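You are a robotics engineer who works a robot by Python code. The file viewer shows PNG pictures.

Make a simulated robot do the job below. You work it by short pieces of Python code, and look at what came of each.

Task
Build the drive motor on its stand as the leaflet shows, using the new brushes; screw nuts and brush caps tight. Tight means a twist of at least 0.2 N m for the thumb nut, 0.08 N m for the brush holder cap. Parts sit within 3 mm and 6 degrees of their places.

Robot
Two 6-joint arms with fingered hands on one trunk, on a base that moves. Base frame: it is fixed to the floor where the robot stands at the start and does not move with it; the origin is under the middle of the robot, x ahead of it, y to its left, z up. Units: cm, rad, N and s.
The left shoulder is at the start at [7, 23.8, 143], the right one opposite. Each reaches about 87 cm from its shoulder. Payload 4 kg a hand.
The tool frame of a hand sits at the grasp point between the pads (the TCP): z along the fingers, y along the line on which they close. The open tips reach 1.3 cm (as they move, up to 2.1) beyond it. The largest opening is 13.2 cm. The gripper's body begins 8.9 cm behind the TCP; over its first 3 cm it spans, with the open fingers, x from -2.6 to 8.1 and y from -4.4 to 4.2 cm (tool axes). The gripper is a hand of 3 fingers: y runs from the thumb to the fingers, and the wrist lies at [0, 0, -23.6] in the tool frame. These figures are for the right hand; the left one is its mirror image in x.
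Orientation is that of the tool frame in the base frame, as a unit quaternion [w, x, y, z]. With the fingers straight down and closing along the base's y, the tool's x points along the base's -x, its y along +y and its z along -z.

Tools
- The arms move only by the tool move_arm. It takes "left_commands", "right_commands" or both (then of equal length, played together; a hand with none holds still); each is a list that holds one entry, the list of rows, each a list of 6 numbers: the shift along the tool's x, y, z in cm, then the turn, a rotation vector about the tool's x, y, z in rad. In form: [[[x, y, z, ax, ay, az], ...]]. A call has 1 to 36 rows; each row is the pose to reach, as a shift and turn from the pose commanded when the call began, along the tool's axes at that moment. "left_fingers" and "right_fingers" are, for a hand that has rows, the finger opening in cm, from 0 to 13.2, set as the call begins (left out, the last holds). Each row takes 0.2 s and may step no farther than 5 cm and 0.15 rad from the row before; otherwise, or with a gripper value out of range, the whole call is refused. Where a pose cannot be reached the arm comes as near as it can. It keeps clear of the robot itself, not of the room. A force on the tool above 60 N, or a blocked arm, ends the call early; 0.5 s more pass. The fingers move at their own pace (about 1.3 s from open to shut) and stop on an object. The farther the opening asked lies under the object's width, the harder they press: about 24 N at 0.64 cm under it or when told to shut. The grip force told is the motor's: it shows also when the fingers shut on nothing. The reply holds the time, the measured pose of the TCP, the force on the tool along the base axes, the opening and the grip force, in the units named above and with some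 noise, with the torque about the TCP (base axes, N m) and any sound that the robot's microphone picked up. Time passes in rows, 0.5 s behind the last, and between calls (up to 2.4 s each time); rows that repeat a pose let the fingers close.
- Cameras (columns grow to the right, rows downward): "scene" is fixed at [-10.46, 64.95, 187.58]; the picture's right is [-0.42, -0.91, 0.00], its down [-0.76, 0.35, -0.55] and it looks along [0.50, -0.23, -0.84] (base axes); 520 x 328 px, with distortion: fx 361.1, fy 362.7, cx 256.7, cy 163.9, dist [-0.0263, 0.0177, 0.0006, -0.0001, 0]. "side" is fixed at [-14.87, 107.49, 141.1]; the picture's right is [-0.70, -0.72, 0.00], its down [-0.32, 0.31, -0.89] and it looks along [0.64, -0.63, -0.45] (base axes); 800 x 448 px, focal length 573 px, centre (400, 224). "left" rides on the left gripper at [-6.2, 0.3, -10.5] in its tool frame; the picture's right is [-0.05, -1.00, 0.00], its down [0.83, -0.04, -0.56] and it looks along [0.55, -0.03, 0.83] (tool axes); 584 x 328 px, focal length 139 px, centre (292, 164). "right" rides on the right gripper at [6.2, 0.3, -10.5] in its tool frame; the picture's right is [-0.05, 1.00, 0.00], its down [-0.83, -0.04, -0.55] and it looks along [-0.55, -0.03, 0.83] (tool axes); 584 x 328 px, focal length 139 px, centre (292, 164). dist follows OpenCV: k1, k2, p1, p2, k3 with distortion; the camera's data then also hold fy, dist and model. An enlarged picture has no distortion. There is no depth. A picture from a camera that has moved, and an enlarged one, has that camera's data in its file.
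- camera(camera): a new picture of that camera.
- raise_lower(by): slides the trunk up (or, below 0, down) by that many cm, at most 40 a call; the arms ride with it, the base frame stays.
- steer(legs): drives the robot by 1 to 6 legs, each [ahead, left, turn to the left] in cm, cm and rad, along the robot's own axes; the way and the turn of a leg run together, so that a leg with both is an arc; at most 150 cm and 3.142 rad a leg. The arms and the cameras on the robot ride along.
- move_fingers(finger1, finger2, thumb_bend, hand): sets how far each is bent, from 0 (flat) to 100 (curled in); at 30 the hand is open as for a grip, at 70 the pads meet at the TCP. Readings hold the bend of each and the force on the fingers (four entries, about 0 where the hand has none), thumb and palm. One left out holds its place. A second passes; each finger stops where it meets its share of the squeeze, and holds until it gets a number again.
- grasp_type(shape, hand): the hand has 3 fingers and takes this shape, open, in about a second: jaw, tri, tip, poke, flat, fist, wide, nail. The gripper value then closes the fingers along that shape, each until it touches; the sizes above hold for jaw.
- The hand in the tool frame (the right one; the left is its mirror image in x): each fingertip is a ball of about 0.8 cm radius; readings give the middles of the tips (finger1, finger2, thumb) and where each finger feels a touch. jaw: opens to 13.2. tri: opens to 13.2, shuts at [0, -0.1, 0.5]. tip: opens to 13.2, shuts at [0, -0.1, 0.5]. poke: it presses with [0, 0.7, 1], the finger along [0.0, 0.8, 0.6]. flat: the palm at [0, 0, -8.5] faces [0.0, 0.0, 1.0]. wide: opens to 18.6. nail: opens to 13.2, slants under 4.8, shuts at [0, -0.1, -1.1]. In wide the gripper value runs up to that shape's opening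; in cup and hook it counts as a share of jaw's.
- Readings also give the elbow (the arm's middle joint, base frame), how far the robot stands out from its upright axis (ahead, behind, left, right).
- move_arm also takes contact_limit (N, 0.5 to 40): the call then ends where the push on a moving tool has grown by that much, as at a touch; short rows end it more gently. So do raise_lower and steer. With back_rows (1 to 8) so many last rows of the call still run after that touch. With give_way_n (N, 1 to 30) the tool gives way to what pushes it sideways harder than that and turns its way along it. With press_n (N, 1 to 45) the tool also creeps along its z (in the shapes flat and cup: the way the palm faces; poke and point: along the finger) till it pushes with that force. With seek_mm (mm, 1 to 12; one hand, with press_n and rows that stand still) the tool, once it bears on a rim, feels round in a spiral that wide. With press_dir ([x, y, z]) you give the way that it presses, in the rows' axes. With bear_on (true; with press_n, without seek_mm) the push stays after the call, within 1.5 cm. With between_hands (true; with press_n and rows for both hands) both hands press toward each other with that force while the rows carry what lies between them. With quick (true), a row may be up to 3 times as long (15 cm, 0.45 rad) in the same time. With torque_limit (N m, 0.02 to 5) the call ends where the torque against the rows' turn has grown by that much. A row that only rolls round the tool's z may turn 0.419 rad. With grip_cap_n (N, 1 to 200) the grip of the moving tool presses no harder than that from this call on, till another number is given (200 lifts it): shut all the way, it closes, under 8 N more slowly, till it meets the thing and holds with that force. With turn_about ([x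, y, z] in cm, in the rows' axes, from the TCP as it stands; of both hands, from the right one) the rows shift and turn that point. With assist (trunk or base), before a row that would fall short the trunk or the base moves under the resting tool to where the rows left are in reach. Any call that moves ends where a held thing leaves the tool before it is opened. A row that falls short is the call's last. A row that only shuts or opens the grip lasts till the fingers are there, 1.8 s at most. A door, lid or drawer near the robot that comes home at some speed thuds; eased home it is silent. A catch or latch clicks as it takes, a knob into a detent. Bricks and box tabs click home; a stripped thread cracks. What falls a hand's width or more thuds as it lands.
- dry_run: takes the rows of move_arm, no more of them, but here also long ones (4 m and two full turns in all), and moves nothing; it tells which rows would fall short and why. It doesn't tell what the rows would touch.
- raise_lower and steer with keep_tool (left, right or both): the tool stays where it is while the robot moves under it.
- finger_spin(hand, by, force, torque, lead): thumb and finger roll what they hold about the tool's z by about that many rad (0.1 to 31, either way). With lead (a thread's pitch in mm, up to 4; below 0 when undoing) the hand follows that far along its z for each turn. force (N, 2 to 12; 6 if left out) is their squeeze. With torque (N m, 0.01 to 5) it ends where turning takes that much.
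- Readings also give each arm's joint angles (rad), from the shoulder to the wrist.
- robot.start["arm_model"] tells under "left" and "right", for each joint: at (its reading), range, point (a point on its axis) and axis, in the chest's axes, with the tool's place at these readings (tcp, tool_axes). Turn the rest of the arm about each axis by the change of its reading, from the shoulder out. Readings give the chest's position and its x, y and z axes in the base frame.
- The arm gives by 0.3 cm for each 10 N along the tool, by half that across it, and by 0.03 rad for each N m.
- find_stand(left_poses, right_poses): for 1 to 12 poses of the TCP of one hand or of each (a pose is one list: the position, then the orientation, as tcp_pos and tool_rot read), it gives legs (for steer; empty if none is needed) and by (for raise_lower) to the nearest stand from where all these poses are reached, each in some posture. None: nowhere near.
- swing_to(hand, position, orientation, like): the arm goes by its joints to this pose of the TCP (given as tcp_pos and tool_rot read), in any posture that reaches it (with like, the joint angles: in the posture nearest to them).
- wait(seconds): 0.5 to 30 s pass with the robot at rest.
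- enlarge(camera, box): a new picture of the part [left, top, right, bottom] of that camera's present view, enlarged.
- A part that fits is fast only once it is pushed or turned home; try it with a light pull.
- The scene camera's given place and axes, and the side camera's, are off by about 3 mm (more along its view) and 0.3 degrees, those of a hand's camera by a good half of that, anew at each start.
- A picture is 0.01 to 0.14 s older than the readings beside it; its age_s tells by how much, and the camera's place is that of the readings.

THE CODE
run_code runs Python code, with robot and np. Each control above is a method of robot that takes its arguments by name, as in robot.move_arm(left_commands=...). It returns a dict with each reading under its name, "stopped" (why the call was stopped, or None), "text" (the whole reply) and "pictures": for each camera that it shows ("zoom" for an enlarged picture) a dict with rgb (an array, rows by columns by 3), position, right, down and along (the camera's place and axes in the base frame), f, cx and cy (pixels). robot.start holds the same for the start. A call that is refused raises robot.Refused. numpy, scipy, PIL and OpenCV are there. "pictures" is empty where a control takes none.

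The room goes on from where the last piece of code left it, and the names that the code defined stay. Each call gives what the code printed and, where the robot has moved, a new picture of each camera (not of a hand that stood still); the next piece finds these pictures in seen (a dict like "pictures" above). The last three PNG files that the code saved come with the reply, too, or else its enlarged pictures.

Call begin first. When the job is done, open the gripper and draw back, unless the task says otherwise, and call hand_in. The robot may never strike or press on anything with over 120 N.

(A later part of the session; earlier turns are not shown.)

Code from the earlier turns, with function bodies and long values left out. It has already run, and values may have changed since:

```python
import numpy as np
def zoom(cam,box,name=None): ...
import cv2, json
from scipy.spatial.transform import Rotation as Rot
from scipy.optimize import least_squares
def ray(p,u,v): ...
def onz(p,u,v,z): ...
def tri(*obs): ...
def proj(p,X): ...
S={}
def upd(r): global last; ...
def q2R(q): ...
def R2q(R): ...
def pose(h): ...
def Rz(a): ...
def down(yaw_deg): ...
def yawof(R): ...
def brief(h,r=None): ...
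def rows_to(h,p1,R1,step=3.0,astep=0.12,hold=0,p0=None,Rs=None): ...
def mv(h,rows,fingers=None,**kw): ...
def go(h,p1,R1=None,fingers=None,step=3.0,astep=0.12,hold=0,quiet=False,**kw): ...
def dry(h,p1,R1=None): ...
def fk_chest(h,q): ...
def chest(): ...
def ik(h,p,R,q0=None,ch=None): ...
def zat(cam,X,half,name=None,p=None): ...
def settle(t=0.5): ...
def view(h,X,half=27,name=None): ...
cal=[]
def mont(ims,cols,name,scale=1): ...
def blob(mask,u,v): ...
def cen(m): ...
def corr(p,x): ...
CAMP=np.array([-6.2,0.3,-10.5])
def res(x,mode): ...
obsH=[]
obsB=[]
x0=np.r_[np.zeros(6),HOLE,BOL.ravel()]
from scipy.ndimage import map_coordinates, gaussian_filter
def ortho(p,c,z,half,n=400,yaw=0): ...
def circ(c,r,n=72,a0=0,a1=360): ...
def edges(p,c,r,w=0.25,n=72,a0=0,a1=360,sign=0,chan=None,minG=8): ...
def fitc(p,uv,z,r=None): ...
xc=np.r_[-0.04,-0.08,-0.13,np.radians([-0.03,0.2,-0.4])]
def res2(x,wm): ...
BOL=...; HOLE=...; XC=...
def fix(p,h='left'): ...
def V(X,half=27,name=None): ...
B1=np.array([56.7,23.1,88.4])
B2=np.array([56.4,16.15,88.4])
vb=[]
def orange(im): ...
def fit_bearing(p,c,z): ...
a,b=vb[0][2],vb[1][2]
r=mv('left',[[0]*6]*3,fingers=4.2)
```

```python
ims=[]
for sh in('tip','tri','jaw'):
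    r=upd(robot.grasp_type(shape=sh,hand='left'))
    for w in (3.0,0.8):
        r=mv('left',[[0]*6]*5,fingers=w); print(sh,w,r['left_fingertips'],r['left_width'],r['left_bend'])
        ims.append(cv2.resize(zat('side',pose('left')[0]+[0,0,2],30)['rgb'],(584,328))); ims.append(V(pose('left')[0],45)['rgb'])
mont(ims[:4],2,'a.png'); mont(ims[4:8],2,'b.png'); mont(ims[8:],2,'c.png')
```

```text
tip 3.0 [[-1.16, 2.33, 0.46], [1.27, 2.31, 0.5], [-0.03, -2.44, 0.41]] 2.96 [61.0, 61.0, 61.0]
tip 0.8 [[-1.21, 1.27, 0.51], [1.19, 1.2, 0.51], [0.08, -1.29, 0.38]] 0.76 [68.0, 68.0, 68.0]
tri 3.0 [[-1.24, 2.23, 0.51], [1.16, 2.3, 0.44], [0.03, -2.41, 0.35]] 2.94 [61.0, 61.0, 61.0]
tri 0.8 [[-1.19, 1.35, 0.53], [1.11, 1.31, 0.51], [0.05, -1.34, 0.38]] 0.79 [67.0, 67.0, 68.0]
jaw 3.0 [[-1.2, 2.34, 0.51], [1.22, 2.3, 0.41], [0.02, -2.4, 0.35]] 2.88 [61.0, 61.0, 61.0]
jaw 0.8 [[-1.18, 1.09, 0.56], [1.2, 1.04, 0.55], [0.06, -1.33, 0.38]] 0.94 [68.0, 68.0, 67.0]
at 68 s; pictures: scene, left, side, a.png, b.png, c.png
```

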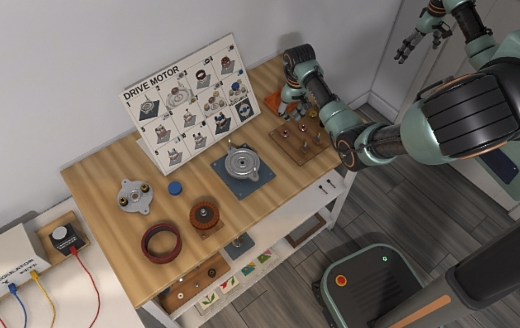

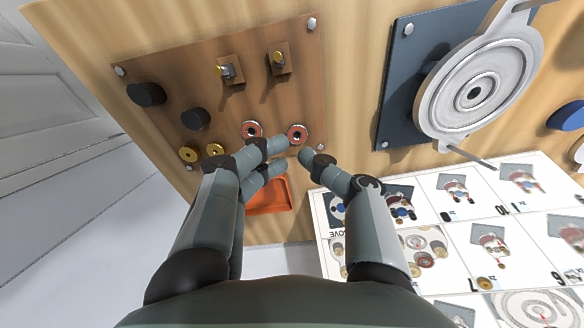

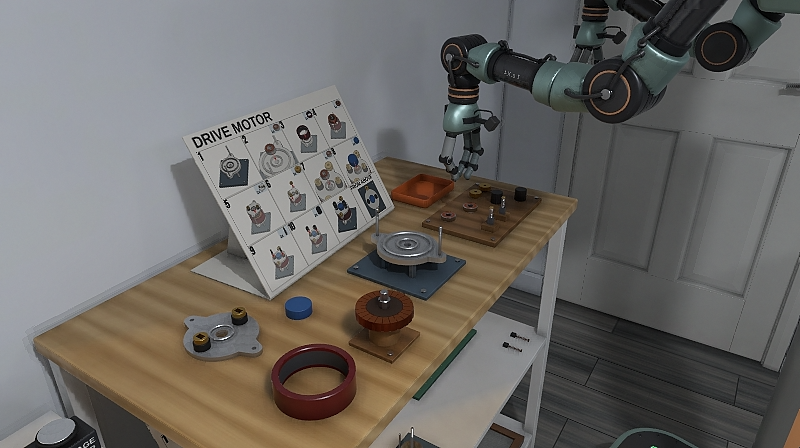

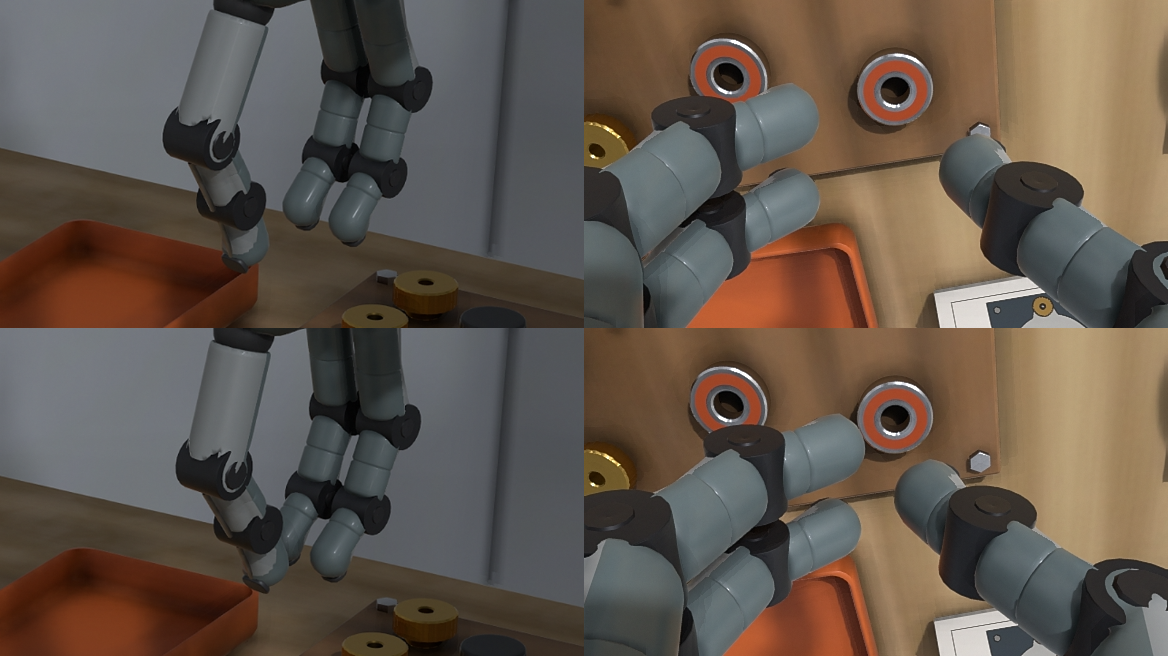

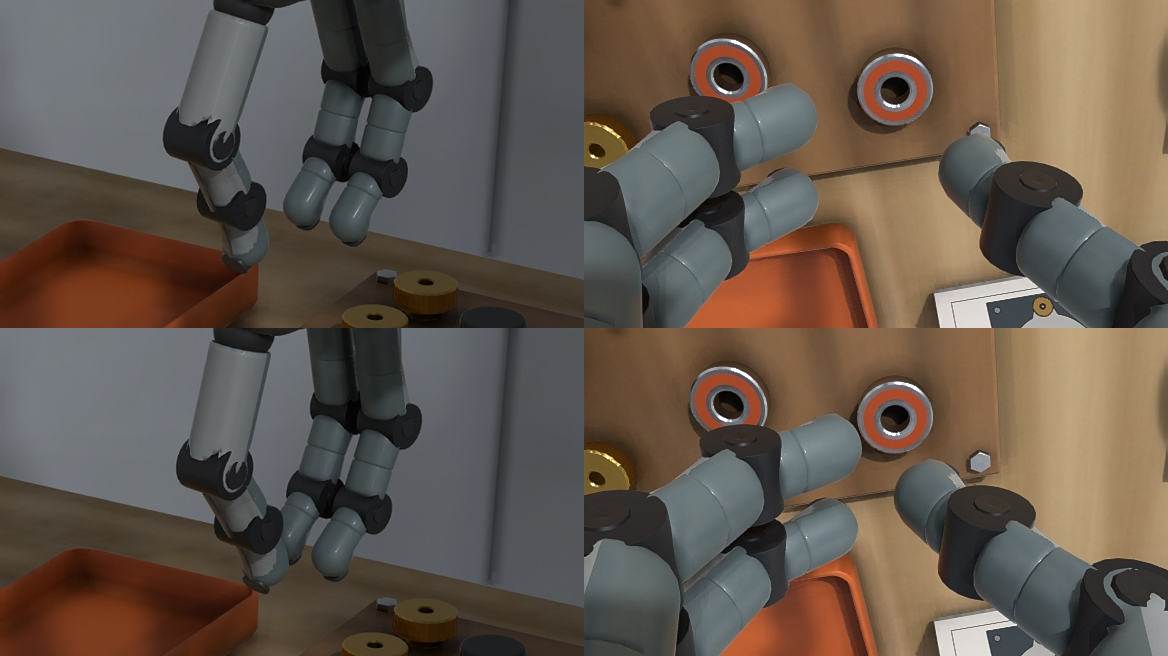

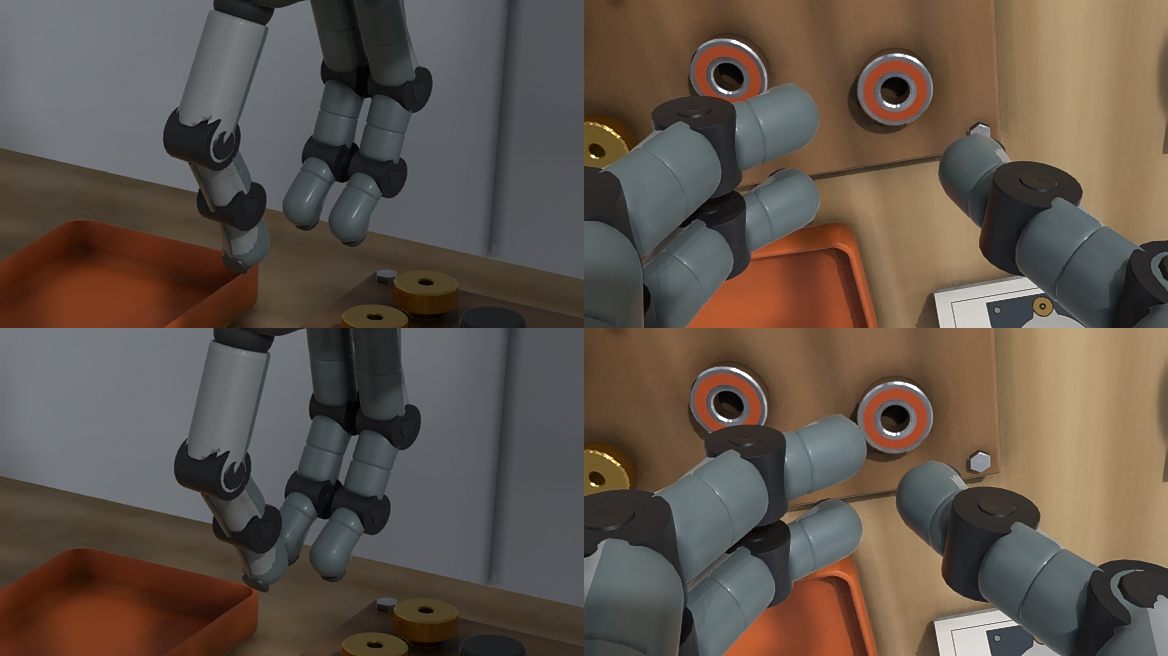

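```python
CR=np.mean([a['R'].T@np.array([a['right'],a['down'],a['along']]).T for a,b in cal],0); U,_,Vt=np.linalg.svd(CR); CR=U@Vt; print(CR)
def fix(p,h='left'):
    p=dict(p); tcp,R=pose(h)
    Cm=np.array([p['right'],p['down'],p['along']]).T; U,_,Vt=np.linalg.svd(Cm); Cm=U@Vt
    R2=Cm@CR.T; Rm=R@Rot.from_rotvec(0.5*Rot.from_matrix(R.T@R2).as_rotvec()).as_matrix()
    t2=np.array(p['position'])-Rm@CAMP; t=0.5*(tcp+t2)
    p['tcp'],p['R']=t,Rm; p['position']=t+Rm@CAMP; p['right'],p['down'],p['along']=(Rm@CR).T
    return corr(p,XC)
def intool(p,X): return p['R'].T@(np.array(X)-p['tcp'])
def rel(h,d,n=None,fingers=None,hold=0,rot=(0,0,0),quiet=False,**kw):
    """shift by d (base axes), turn by rot (base axes rotvec)"""
    P,R=pose(h); dt=R.T@np.array(d,float); rv=R.T@np.array(rot,float)
    n=n or int(max(1,np.ceil(np.linalg.norm(dt)/2.0),np.ceil(np.linalg.norm(rv)/0.1)))
    rows=[[float(x) for x in np.r_[dt*(i+1)/n,rv*(i+1)/n]] for i in range(n)]; rows+= [rows[-1]]*hold
    r=mv(h,rows,fingers,**kw)
    if not quiet: brief(h)
    return r
B1=np.array([56.79,22.82,88.65]); B2=np.array([56.55,15.92,88.65])
Ry=down(-166.7)
go('left',B1+[0,0,2.5]-Ry@[0,0.11,0],Ry,fingers=4.6,step=1.5); settle(); brief('left')
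p=V(B1,27,'a.png'); f,er=fit_bearing(p,B1,88.65); print(f,er,intool(p,[f[0],f[1],88.65]))
zat('side',B1+[0,0,1],30,'b.png');
```

```text
[[-0.052  0.831  0.554]
 [-0.999 -0.043 -0.029]
 [ 0.    -0.555  0.832]]
left t 69.7 p [56.85 22.99 90.85] yaw -166.8 z [ 0.003 -0.008 -1.   ] F [-0.6, 0.3, 0.1] T [0.02, 0.01, -0.02] w 4.72 g 0.1 stop None
left t 70.2 p [56.81 22.95 90.84] yaw -166.9 z [ 0.003 -0.008 -1.   ] F [-0.6, 0.0, -0.3] T [-0.01, 0.01, 0.01] w 4.72 g 0.0 stop None
code16:30: RuntimeWarning: Mean of empty slice.
  X=np.array([onz(p,u,v,z)[:2] for u,v in uv]); c0=X.mean(0)
numpy/_core/_methods.py:144: RuntimeWarning: invalid value encountered in scalar divide
  ret = ret.dtype.type(ret / rcount)
Traceback (most recent call last):
  File "code20", line 22, in <module>
    p=V(B1,27,'a.png'); f,er=fit_bearing(p,B1,88.65); print(f,er,intool(p,[f[0],f[1],88.65]))
                             ~~~~~~~~~~~^^^^^^^^^^^^
  File "code18", line 6, in fit_bearing
    e=edges(p,c,1.25,w,sign=-1,chan=orange); f,er=fitc(p,e,z); c[:2]=f[:2]
                                                  ~~~~^^^^^^^
  File "code16", line 32, in fitc
    s=least_squares(lambda x:np.linalg.norm(X-x[:2],axis=1)-x[2],np.r_[c0,np.linalg.norm(X-c0,axis=1).mean()],loss='cauchy',f_scale=0.02); return s.x,np.median(np.abs(s.fun))
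                                                                          ~~~~~~~~~~~~~~^^^^^^^^^^^^^
numpy.exceptions.AxisError: axis 1 is out of bounds for array of dimension 1
at 70 s; pictures: scene, left, side, a.png
```

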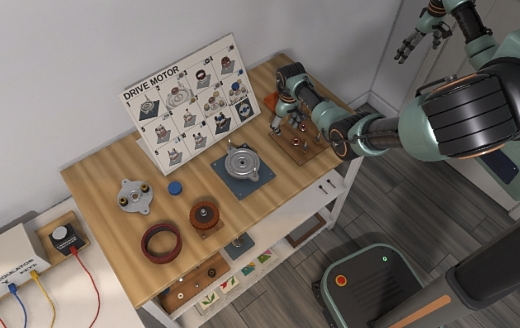

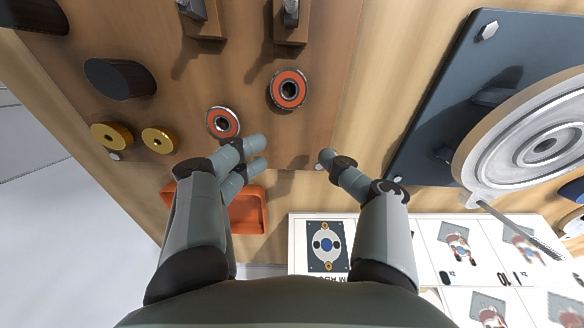

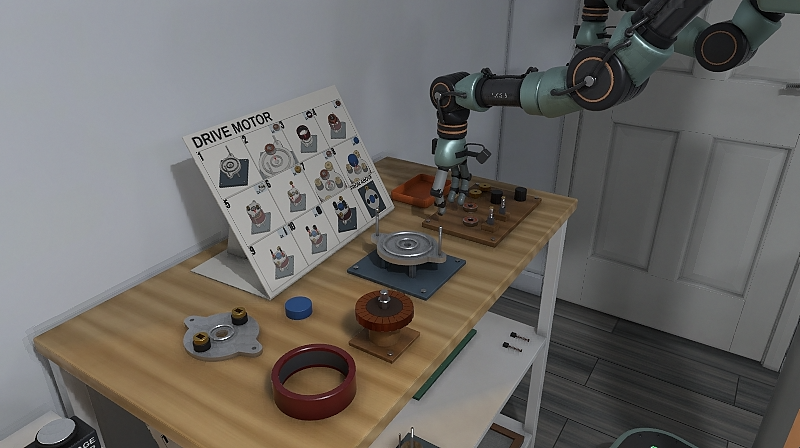

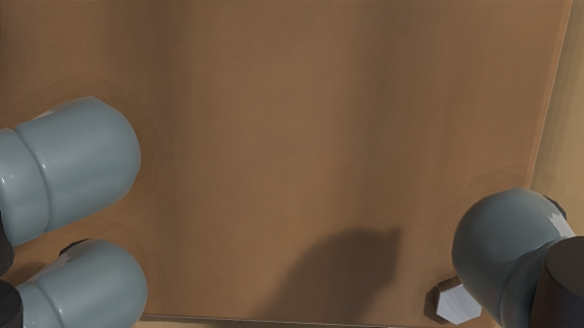

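```python
print(last['text'])
LOG=[]
def upd(r):
    global last
    last=r; LOG.append(r.get('text'))
    for k,v in r.items():
        if k not in('pictures',): S[k]=v
    for ln in (r.get('text') or '').split('\n'):
        key=ln.split(':')[0]
        if key not in r and 'joints allow' not in ln and ln.strip(): print('   >>',ln)
    return r
p0=fix(robot.camera(camera='left')['pictures']['left'])
g=onz(p0,289,88,88.65); print(g)
p=V(g,27,'a.png'); f,er=fit_bearing(p,g,88.65); print(f,er)
p=V(B2,27); print(fit_bearing(p,B2,88.65))
zoom('side',[410,165,543,240],'b.png'); zoom('scene',[255,80,365,175],'c.png');
```

```text
time_s: 70.2
left_tcp_pos: [56.81, 22.95, 90.84]
left_tool_rot: [0.004, 0.994, 0.114, 0.001]
left_force: [-0.6, 0.0, -0.3]
left_mean force: [0.19, 0.13, -0.14]
left_wrist_torque: [-0.01, 0.01, 0.01]
left_width: 4.72
left_grip_force: 0.0
left_shape: jaw
left_bend: [56.0, 56.0, 56.0]
left_finger forces: [0.0, 0.1, 0.0, 0.1, 0.0, 0.1]
left_fingertips: [[-1.19, 3.07, 0.5], [1.19, 3.12, 0.53], [0.04, -3.13, 0.36]]
left_joint angles: [0.522, -0.01, 0.0, 0.89, -0.002, -1.407, -1.337]
left_elbow: [25.37, 23.33, 122.85]
right_tcp_pos: [54.54, -23.82, 108.93]
right_tool_rot: [0.0, 0.001, 1.0, -0.001]
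right_force: [0.2, -0.2, 0.1]
right_mean force: [-0.13, 0.21, 0.29]
right_wrist_torque: [-0.01, -0.02, 0.02]
right_width: 13.19
right_grip_force: 0.1
right_shape: jaw
right_bend: [30.0, 30.0, 30.0]
right_finger forces: [0.0, 0.0, 0.0, 0.1, 0.1, 0.1]
right_fingertips: [[1.11, 7.35, 0.44], [-1.22, 7.38, 0.47], [0.1, -7.45, 0.35]]
right_joint angles: [0.476, -0.002, 0.0, 1.541, -0.002, -2.016, -1.573]
right_elbow: [24.28, -23.73, 121.71]
trunk travel left (down, up): [-93.5, 0.5]
robot x, y, heading: [-0.3, 0.09, 0.001]
stands out: [60.4, 23.5, 30.1, 32.3]
chest position: [0.43, -0.02, 148.9]
chest axes: [[1.0, 0.0, -0.0031], [0.0, 1.0, 0.0], [0.0031, 0.0, 1.0]]
[51.88  21.217 88.65 ]
[52.046 21.264  1.324] 0.001310848797459574
(array([56.541, 16.018,  1.323]), np.float64(0.0012156086153793932))
at 70 s; pictures: a.png, b.png, c.png
```

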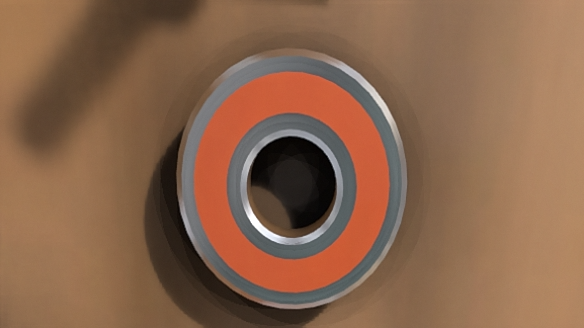

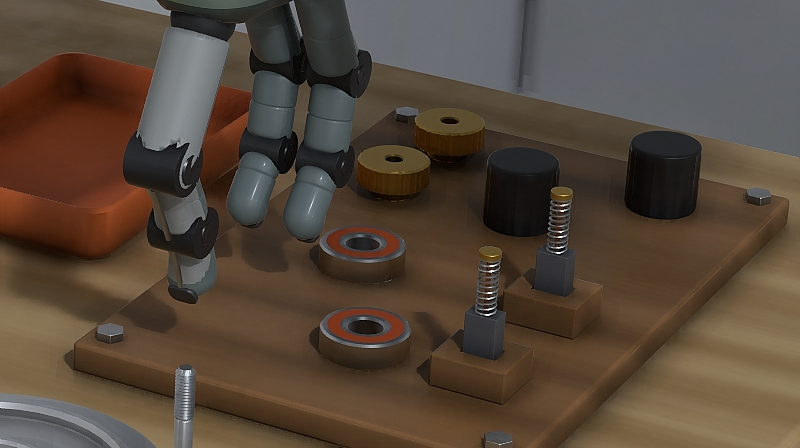

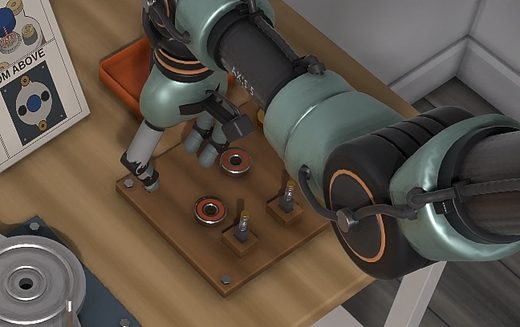

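```python
B1=np.array([52.05,21.26,88.65])
rel('left',[0,0,1.0])
go('left',B1+[0,0,3.0]-Ry@[0,0.11,0],Ry,step=1.0); settle(); brief('left')
p=V(B1,36,'a.png'); f,er=fit_bearing(p,B1,88.65); print(f,er,intool(p,[f[0],f[1],88.65]),p['tcp'])
```

```text
left t 70.7 p [56.74 23.   92.12] yaw -166.9 z [ 0.005 -0.007 -1.   ] F [0.2, 0.1, -0.2] T [-0.02, -0.01, -0.01] w 4.72 g 0.0 stop None
left t 72.4 p [51.89 21.27 91.58] yaw -166.7 z [-0.     0.002 -1.   ] F [-0.1, -0.5, 0.5] T [0.01, -0.01, -0.02] w 4.72 g 0.0 stop None
left t 72.9 p [51.92 21.25 91.59] yaw -166.7 z [ 0.  0. -1.] F [-0.3, 0.3, -0.1] T [0.05, 0.0, -0.03] w 4.72 g 0.1 stop None
[51.856 21.26   1.313] 0.0018093976973460046 [-0.166 -0.127  3.011] [52.047 21.172 91.661]
at 73 s; pictures: scene, left, side, a.png
```

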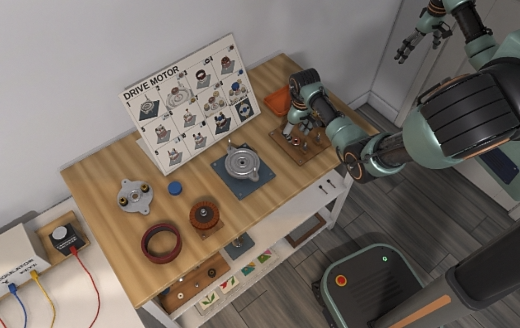

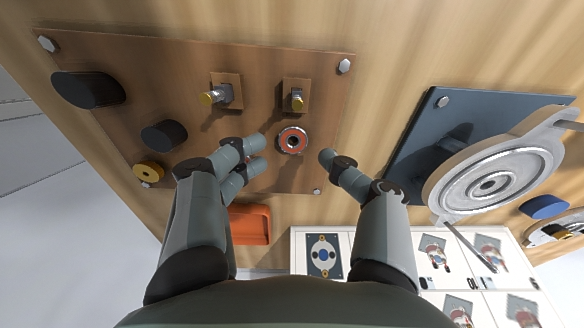

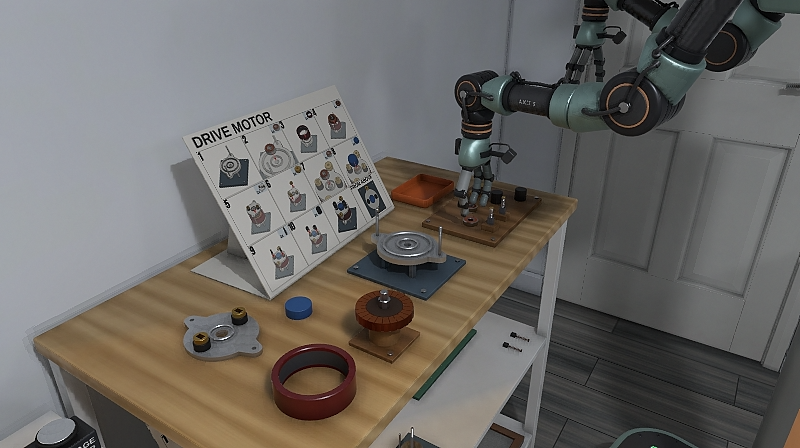

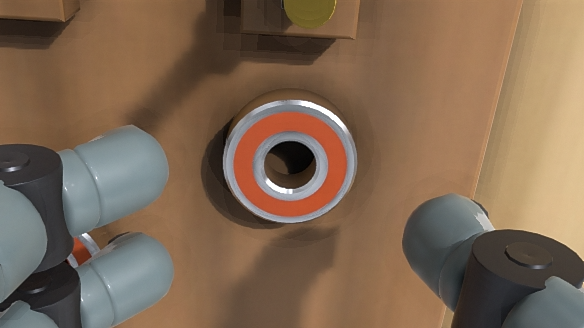

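```python
def bysize(p,f,z,rtrue):
    X=np.array([f[0],f[1],z]); return p['position']+(X-p['position'])*rtrue/f[2]
def bearing_tool(guess,name=None,half=36):
    p=V(guess,half,name); f,er=fit_bearing(p,guess,guess[2]); X=bysize(p,f,guess[2],1.327)
    print('bearing world',X,'tool',intool(p,X),'r',round(f[2],3),'er',round(er,4)); return intool(p,X),X,p
def trel(h,d,n=1,fingers=None,hold=0,rot=(0,0,0),quiet=False,**kw):
    d=np.array(d,float); rot=np.array(rot,float)
    rows=[[float(x) for x in np.r_[d*(i+1)/n,rot*(i+1)/n]] for i in range(n)]; rows+=[rows[-1]]*hold
    r=mv(h,rows,fingers,**kw)
    if not quiet: brief(h)
    return r
t,X,p=bearing_tool(B1)
trel('left',[t[0],t[1]-0.11,1.5],3); settle()
t,X,p=bearing_tool(B1)
r=trel('left',[t[0],t[1]-0.11,2.0],14,contact_limit=2.5); print(r['text'])
settle(); brief('left')
t,X,p=bearing_tool(B1,'a.png'); zat('side',B1+[0,0,1],25,'b.png');
```

```text
bearing world [51.919 21.28  88.506] tool [-0.101 -0.132  3.155] r 1.313 er 0.0019
left t 73.8 p [51.9  21.37 90.21] yaw -166.7 z [-0.002 -0.    -1.   ] F [0.1, -0.4, 0.4] T [-0.02, 0.01, 0.03] w 4.72 g 0.0 stop None
bearing world [51.948 21.257 88.515] tool [-0.018  0.095  1.736] r 1.312 er 0.0017
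left t 77.4 p [51.91 21.58 88.74] yaw -166.7 z [ 0.  0. -1.] F [-0.4, -0.7, 0.4] T [0.0, 0.0, -0.01] w 4.75 g 0.1 stop stopped in row 13 (left hand): the force on the tool changed by as much as was asked; the commanded pose now lies on the row's line, as far along as the tool got
time_s: 77.4
left_tcp_pos: [51.91, 21.58, 88.74]
left_tool_rot: [0.0, 0.993, 0.116, 0.0]
left_force: [-0.4, -0.7, 0.4]
left_wrist_torque: [0.0, 0.0, -0.01]
left_width: 4.75
left_grip_force: 0.1
left_shape: jaw
left_bend: [56.0, 56.0, 56.0]
left_finger forces: [0.1, 0.3, 0.0, 0.0, 0.0, 0.0]
left_fingertips: [[-1.19, 3.07, 0.5], [1.19, 3.12, 0.53], [0.04, -3.13, 0.36]]
left_joint angles: [0.353, -0.044, 0.0, 1.075, -0.042, -1.426, -1.318]
left_elbow: [20.71, 22.27, 119.52]
right_tcp_pos: [54.55, -23.83, 108.94]
right_tool_rot: [0.0, 0.001, 1.0, -0.001]
right_force: [-0.7, 0.0, 0.2]
right_wrist_torque: [0.0, 0.03, -0.01]
right_width: 13.19
right_grip_force: 0.1
right_shape: jaw
right_bend: [30.0, 30.0, 30.0]
right_finger forces: [0.1, 0.0, 0.0, 0.0, 0.0, 0.0]
right_fingertips: [[1.11, 7.35, 0.44], [-1.22, 7.38, 0.47], [0.1, -7.45, 0.35]]
right_joint angles: [0.478, -0.002, 0.0, 1.539, -0.002, -2.014, -1.573]
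right_elbow: [24.28, -23.73, 121.71]
left joints allow a turn about the tool's z of: [1.571, -4.189]
trunk travel left (down, up): [-93.5, 0.5]
robot x, y, heading: [-0.3, 0.09, 0.001]
stands out: [58.4, 23.5, 29.5, 32.3]
chest position: [0.5, 0.04, 148.99]
chest axes: [[1.0, 0.0, -0.0028], [0.0, 1.0, 0.0001], [0.0028, -0.0001, 1.0]]
stopped in row 13 (left hand): the force on the tool changed by as much as was asked; the commanded pose now lies on the row's line, as far along as the tool got
left t 77.9 p [51.89 21.57 88.74] yaw -166.7 z [ 0.  0. -1.] F [0.1, 0.2, 0.6] T [-0.03, 0.0, 0.01] w 4.74 g 0.0 stop None
bearing world [51.992 21.338 88.535] tool [-0.05   0.205  0.186] r 1.313 er 0.0014
at 78 s; pictures: scene, left, side, a.png, b.png
```

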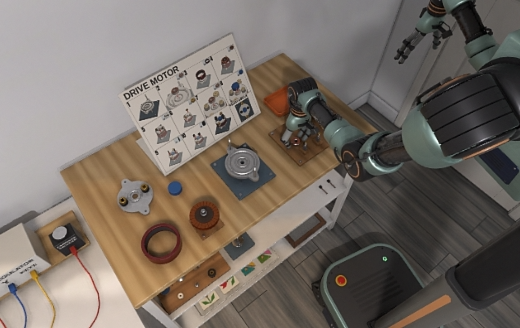

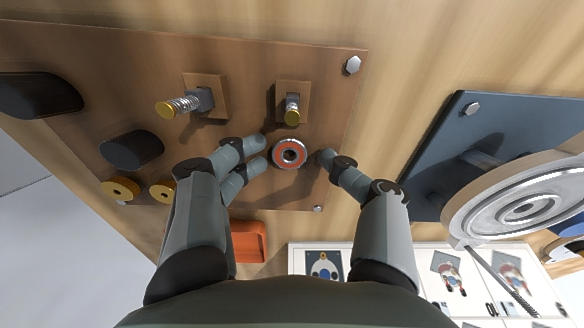

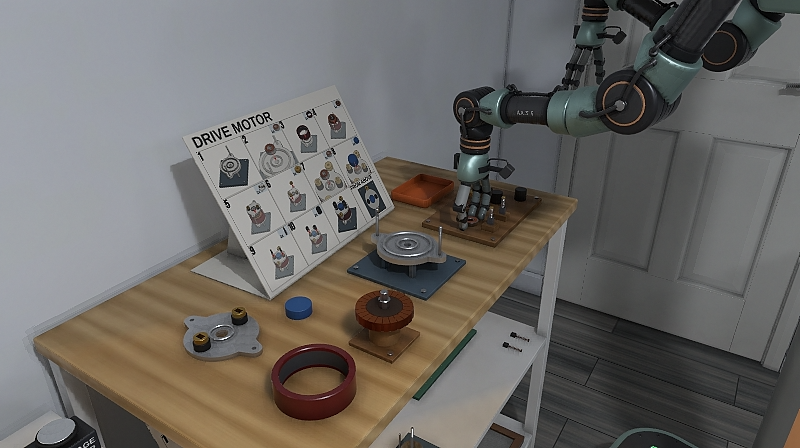

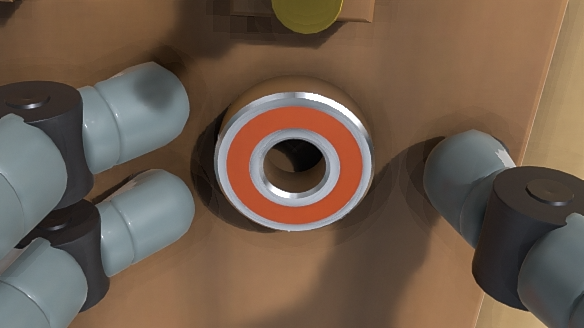

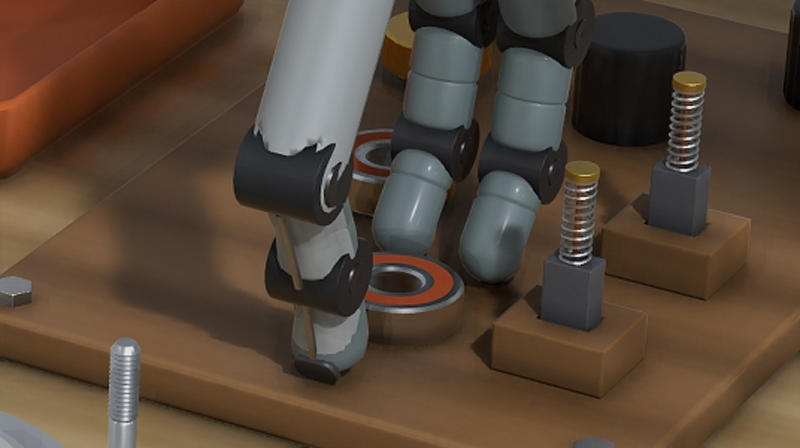

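```python
r=trel('left',[-0.04,0.09,-0.02],1,fingers=3.6,hold=3)
r=trel('left',[0,0,0],1,fingers=0,hold=6,grip_cap_n=10); print(r['left_fingertips'],r['left_finger forces'])
t,X,p=bearing_tool(B1)
r=trel('left',[0,0,-2.0],4); print(r['left_fingertips'],r['left_finger forces'])
t,X,p=bearing_tool(pose('left')[0]-[0,0,0.19],'a.png'); zat('side',pose('left')[0],25,'b.png');
```

```text
left t 79.2 p [51.89 21.36 88.67] yaw -166.7 z [-0.     0.002 -1.   ] F [0.6, 0.1, 0.9] T [-0.01, 0.01, -0.02] w 3.67 g 0.1 stop None
left t 80.9 p [51.88 21.38 88.64] yaw -166.7 z [ 0.  0. -1.] F [0.1, 0.9, 1.0] T [0.02, 0.0, -0.01] w 2.42 g 9.8 stop None
[[-1.2, 1.99, 0.49], [1.2, 1.98, 0.47], [0.03, -2.06, 0.46]] [4.9, 4.9, 0.0, 0.0, 9.2, 0.0]
bearing world [51.938 21.261 88.46 ] tool [-0.01  0.08  0.21] r 1.303 er 0.0023
left t 82.3 p [51.89 21.41 90.65] yaw -166.7 z [ 0.  0. -1.] F [-0.2, -1.0, 0.1] T [-0.01, 0.01, -0.04] w 1.82 g 9.8 stop None
[[-1.18, 1.51, 0.45], [1.22, 1.63, 0.39], [-0.04, -1.56, 0.25]] [3.6, 4.2, 0.0, 0.0, 8.1, 0.0]
bearing world [52.25  21.648 89.958] tool [ 0.392 -0.189  0.781] r 1.268 er 0.0411
at 82 s; pictures: scene, left, side, a.png, b.png
```

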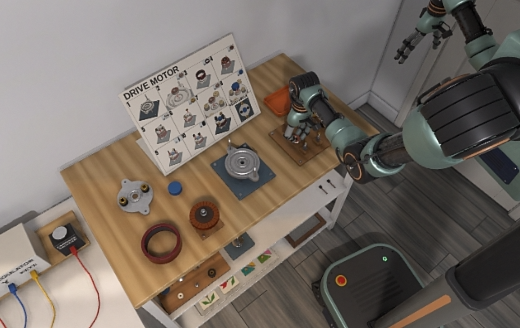

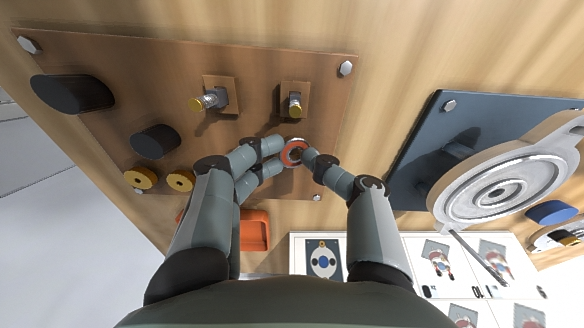

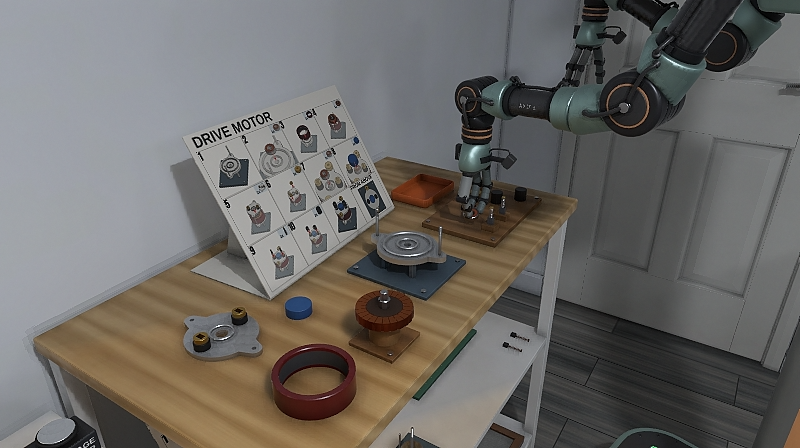

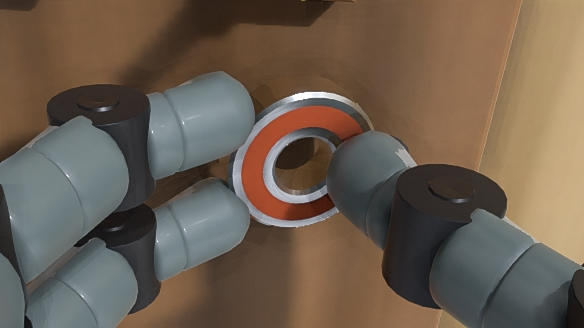

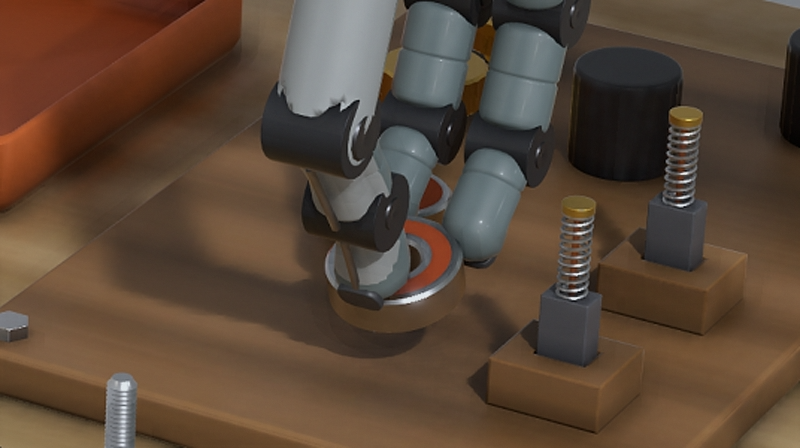

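```python
r=trel('left',[0,0,1.2],10,contact_limit=2.0); print(r['left_fingertips'],r['left_finger forces'])
ims=[zat('side',pose('left')[0],25)['rgb']]
r=trel('left',[0,0,0],1,fingers=2.6,hold=3); print(r['left_fingertips'],r['left_finger forces'])
ims.append(zat('side',pose('left')[0],25)['rgb'])
r=trel('left',[0,0,0],1,fingers=4.6,hold=3); print(r['left_fingertips'],r['left_finger forces'])
ims.append(zat('side',pose('left')[0],25)['rgb'])
mont(ims,2,'b.png',0.7)
t,X,p=bearing_tool(np.array([51.94,21.26,88.5]),'a.png')
```

```text
left t 84.7 p [51.88 21.42 89.42] yaw -166.7 z [-0.002 -0.    -1.   ] F [-0.2, -0.2, 0.3] T [-0.02, -0.01, 0.02] w 1.8 g 10.0 stop None
[[-1.23, 1.6, 0.5], [1.22, 1.63, 0.39], [-0.04, -1.56, 0.25]] [3.3, 4.2, 0.1, 0.0, 8.0, 0.0]
left t 86.3 p [51.88 21.44 89.44] yaw -166.7 z [ 0.  0. -1.] F [0.3, -0.1, 0.0] T [0.05, 0.04, 0.02] w 2.64 g 0.1 stop None
[[-1.21, 2.12, 0.56], [1.26, 2.09, 0.54], [-0.02, -2.2, 0.42]] [0.0, 0.0, 0.0, 0.0, 0.0, 0.1]
left t 87.7 p [51.88 21.43 89.44] yaw -166.7 z [ 0.  0. -1.] F [-0.8, 0.7, -0.4] T [-0.02, 0.0, 0.01] w 4.62 g 0.0 stop None
[[-1.21, 3.13, 0.54], [1.26, 3.11, 0.62], [0.07, -3.22, 0.34]] [0.0, 0.1, 0.0, 0.1, 0.0, 0.1]
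bearing world [51.879 21.682 88.453] tool [-0.008 -0.274  1.035] r 1.322 er 0.0015
at 88 s; pictures: scene, left, side, b.png, a.png
```

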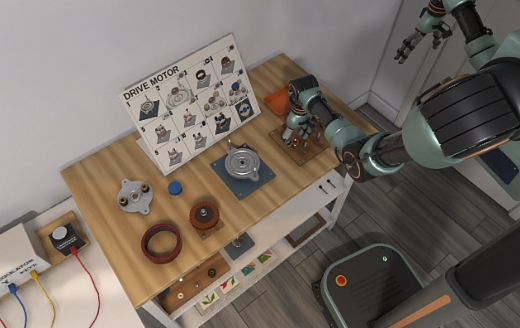

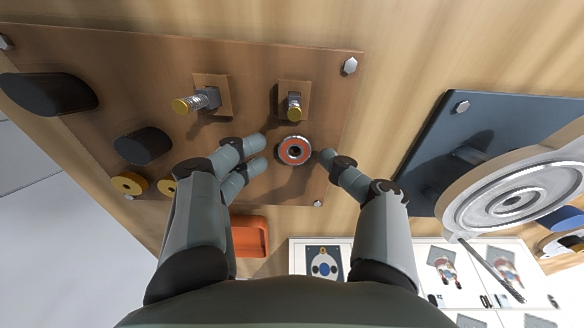

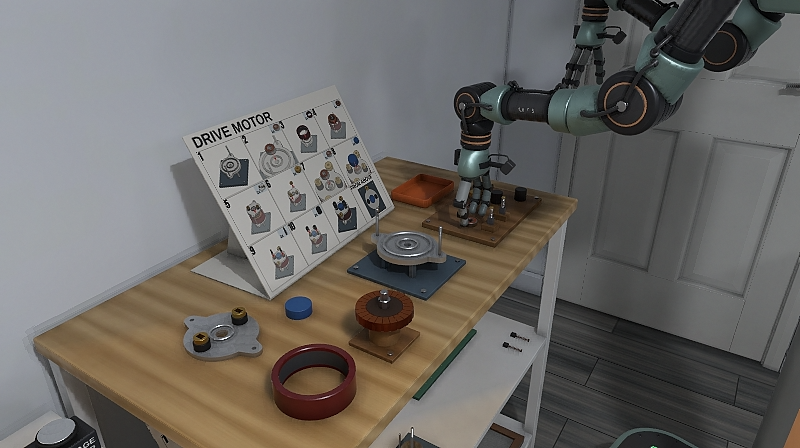

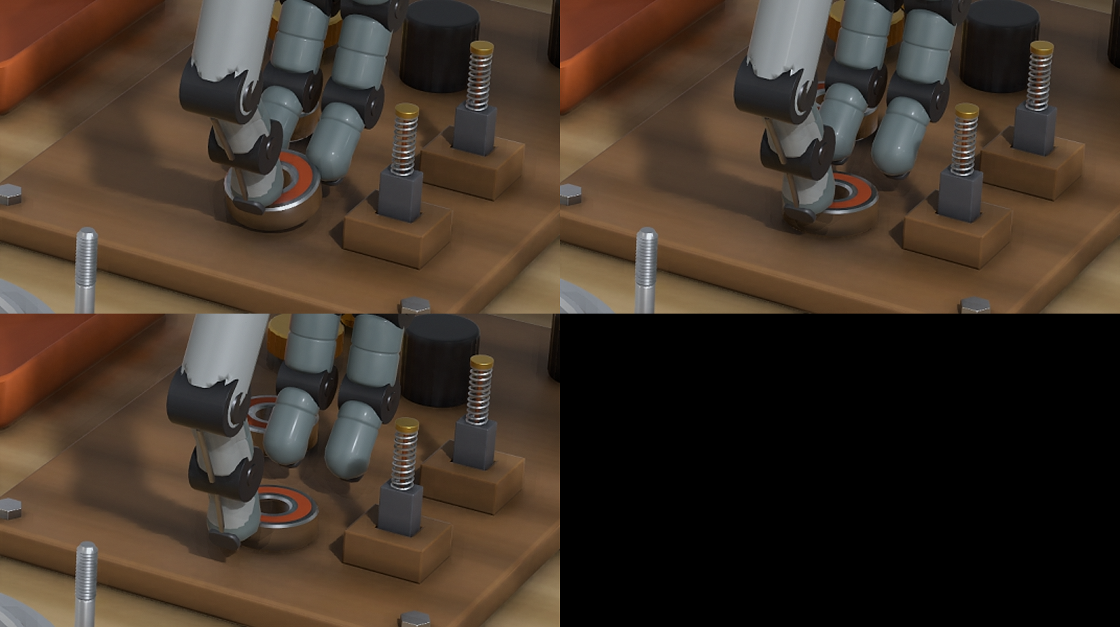

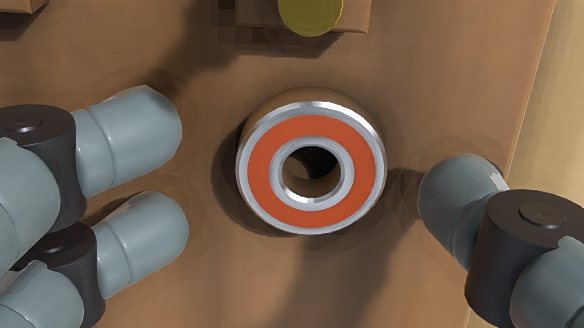

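```python
rel('left',[0,0,7],n=5)
go('left',[52,22,97],down(-232),quiet=True); settle()
ims=[]
def sidev(X,half=18,cam='side'): return zat(cam,X,half)['rgb']
r=trel('left',[0,0,0],1,fingers=2.4,hold=4); print(r['left_fingertips']); ims.append(sidev(pose('left')[0]+[0,0,1]))
r=upd(robot.grasp_type(shape='nail',hand='left'))
for w in(4.4,2.4,0.5):
    r=trel('left',[0,0,0],1,fingers=w,hold=6); print(r['left_fingertips']); ims.append(sidev(pose('left')[0]+[0,0,1]))
mont(ims,2,'a.png',0.8)
```

```text
left t 89.1 p [51.82 21.46 96.57] yaw -166.7 z [ 0.  0. -1.] F [-0.1, 0.1, -0.3] T [0.05, -0.01, 0.01] w 4.62 g 0.0 stop None
left t 93.8 p [52.19 21.95 96.87] yaw 128.2 z [ 0.004  0.003 -1.   ] F [-0.3, -0.2, -0.4] T [0.03, 0.02, 0.0] w 2.36 g 0.0 stop None
[[-1.18, 1.97, 0.45], [1.17, 2.0, 0.51], [-0.03, -2.09, 0.35]]
left t 98.2 p [52.19 21.95 96.87] yaw 128.2 z [ 0.004  0.003 -1.   ] F [0.1, 0.3, 0.4] T [0.02, 0.03, 0.0] w 4.24 g 0.0 stop None
[[-1.18, 2.96, -1.11], [1.19, 2.92, -1.03], [-0.07, -3.09, -1.19]]
left t 100.6 p [52.19 21.95 96.87] yaw 128.2 z [ 0.004  0.003 -1.   ] F [0.6, 0.1, 0.2] T [0.0, -0.01, 0.01] w 2.39 g 0.1 stop None
[[-1.2, 2.0, -1.05], [1.29, 2.01, -1.14], [0.03, -2.14, -1.2]]
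left t 103.0 p [52.19 21.95 96.87] yaw 128.2 z [ 0.004  0.003 -1.   ] F [-0.6, -0.5, -0.3] T [-0.04, 0.02, 0.02] w 0.59 g 0.1 stop None
[[-1.27, 1.06, -1.13], [1.23, 1.14, -1.1], [0.0, -1.27, -1.25]]
at 103 s; pictures: scene, left, side, a.png
```

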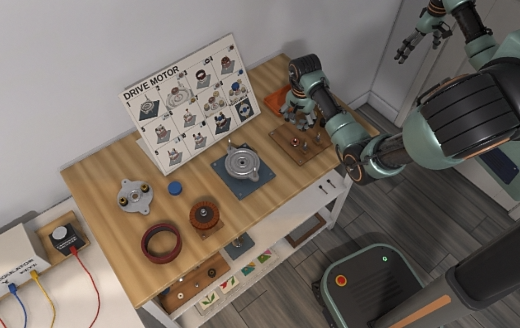

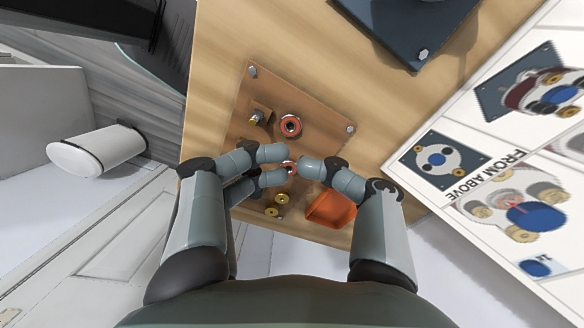

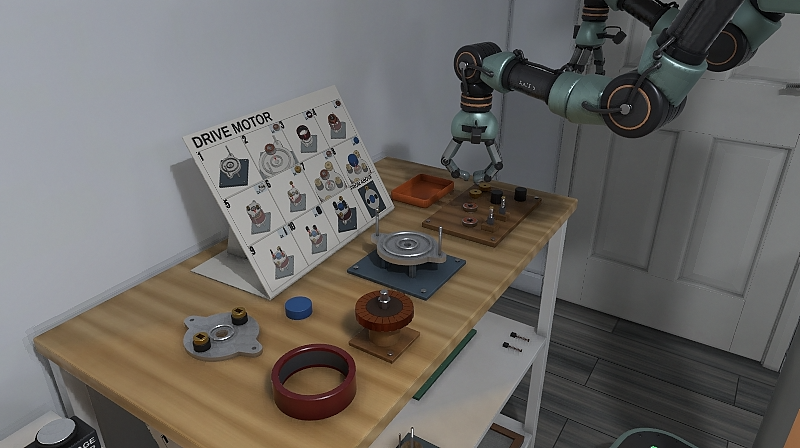

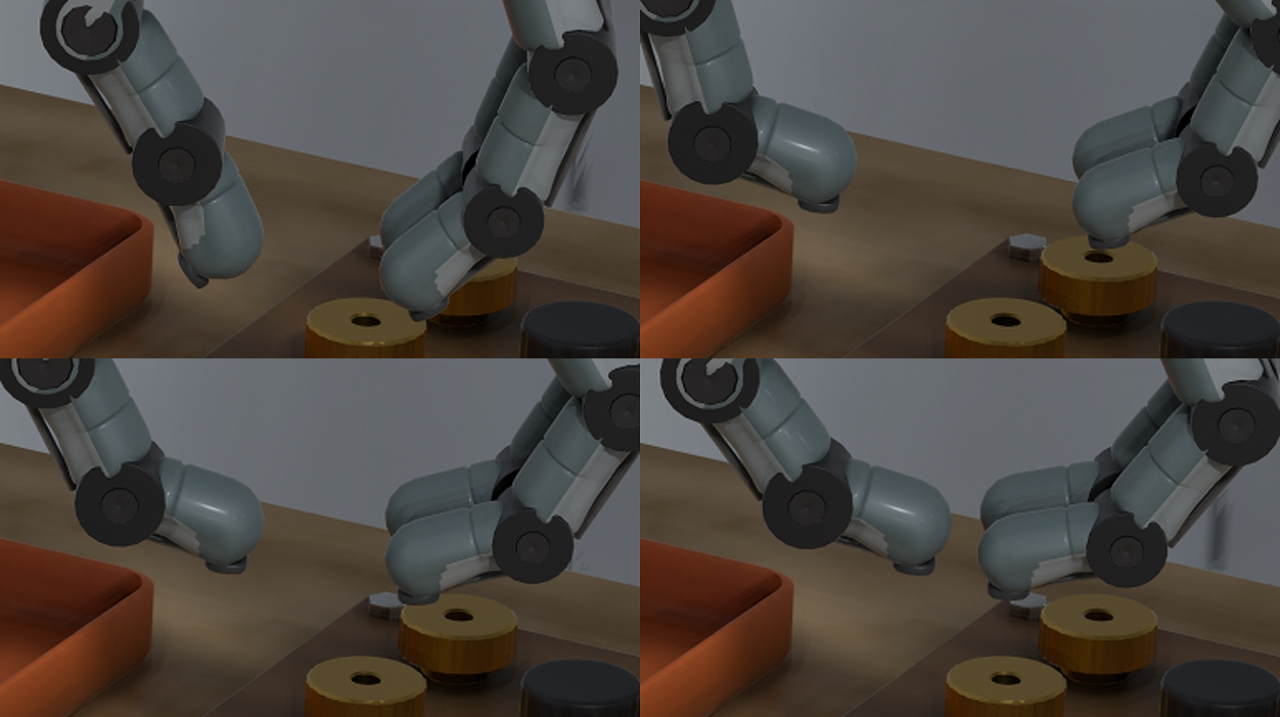

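```python
r=upd(robot.grasp_type(shape='jaw',hand='left'))
def tiltx(R,deg): return R@Rot.from_rotvec([np.radians(deg),0,0]).as_matrix()
Rt=tiltx(Ry,-2.0); print('thumb dz',(Rt@[0,-2.1,0])[2])
B1=np.array([51.88,21.68,88.48])
go('left',[52,22,96],Rt,fingers=3.8,quiet=True)
go('left',B1+[0,0,2.6],Rt,step=1.0); settle()
t,X,p=bearing_tool(B1)
def center_on(X,p,off,dz,n=3,**kw):
    want=X-p['R']@np.array([off[0],off[1],0.]); d=want-p['tcp']; d[2]=dz
    return rel('left',d,n,**kw)
center_on(X,p,[0,0.08],-0.9); settle()
t,X,p=bearing_tool(B1)
center_on(X,p,[0,0.08],-1.8,n=12,contact_limit=2.5); settle(); print(S['left_fingertips'],S['left_finger forces'])
t,X,p=bearing_tool(B1,'a.png'); zat('side',B1+[0,0,0.5],18,'b.png');
```

```text
thumb dz -0.07328894307525201
left t 108.2 p [51.96 21.72 90.97] yaw -166.9 z [ 0.01  -0.031 -0.999] F [0.0, -0.1, -0.2] T [0.01, 0.0, -0.01] w 3.77 g 0.1 stop None
bearing world [51.89  21.666 88.485] tool [-0.043 -0.007  2.535] r 1.328 er 0.002
left t 109.5 p [51.74 21.87 90.07] yaw -166.9 z [ 0.008 -0.033 -0.999] F [0.4, 0.2, 0.4] T [0.0, 0.01, 0.03] w 3.77 g 0.0 stop None
bearing world [51.909 21.65  88.476] tool [0.017 0.131 1.631] r 1.327 er 0.0016
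left t 112.8 p [51.9  21.75 88.63] yaw -166.9 z [ 0.01  -0.031 -0.999] F [0.7, -1.7, 0.8] T [-0.01, -0.02, -0.06] w 3.77 g 0.0 stop stopped in row 11 (left hand): the force on the tool changed by as much as was asked; the commanded pose now lies on the row's line, as far along as the tool got
[[-1.17, 2.62, 0.39], [1.24, 2.74, 0.49], [-0.02, -2.8, 0.36]] [0.0, 0.0, 0.1, 0.0, 0.6, 0.0]
bearing world [51.892 21.616 88.43 ] tool [-0.     0.01   0.303] r 1.321 er 0.0016
at 113 s; pictures: scene, left, side, a.png, b.png
```

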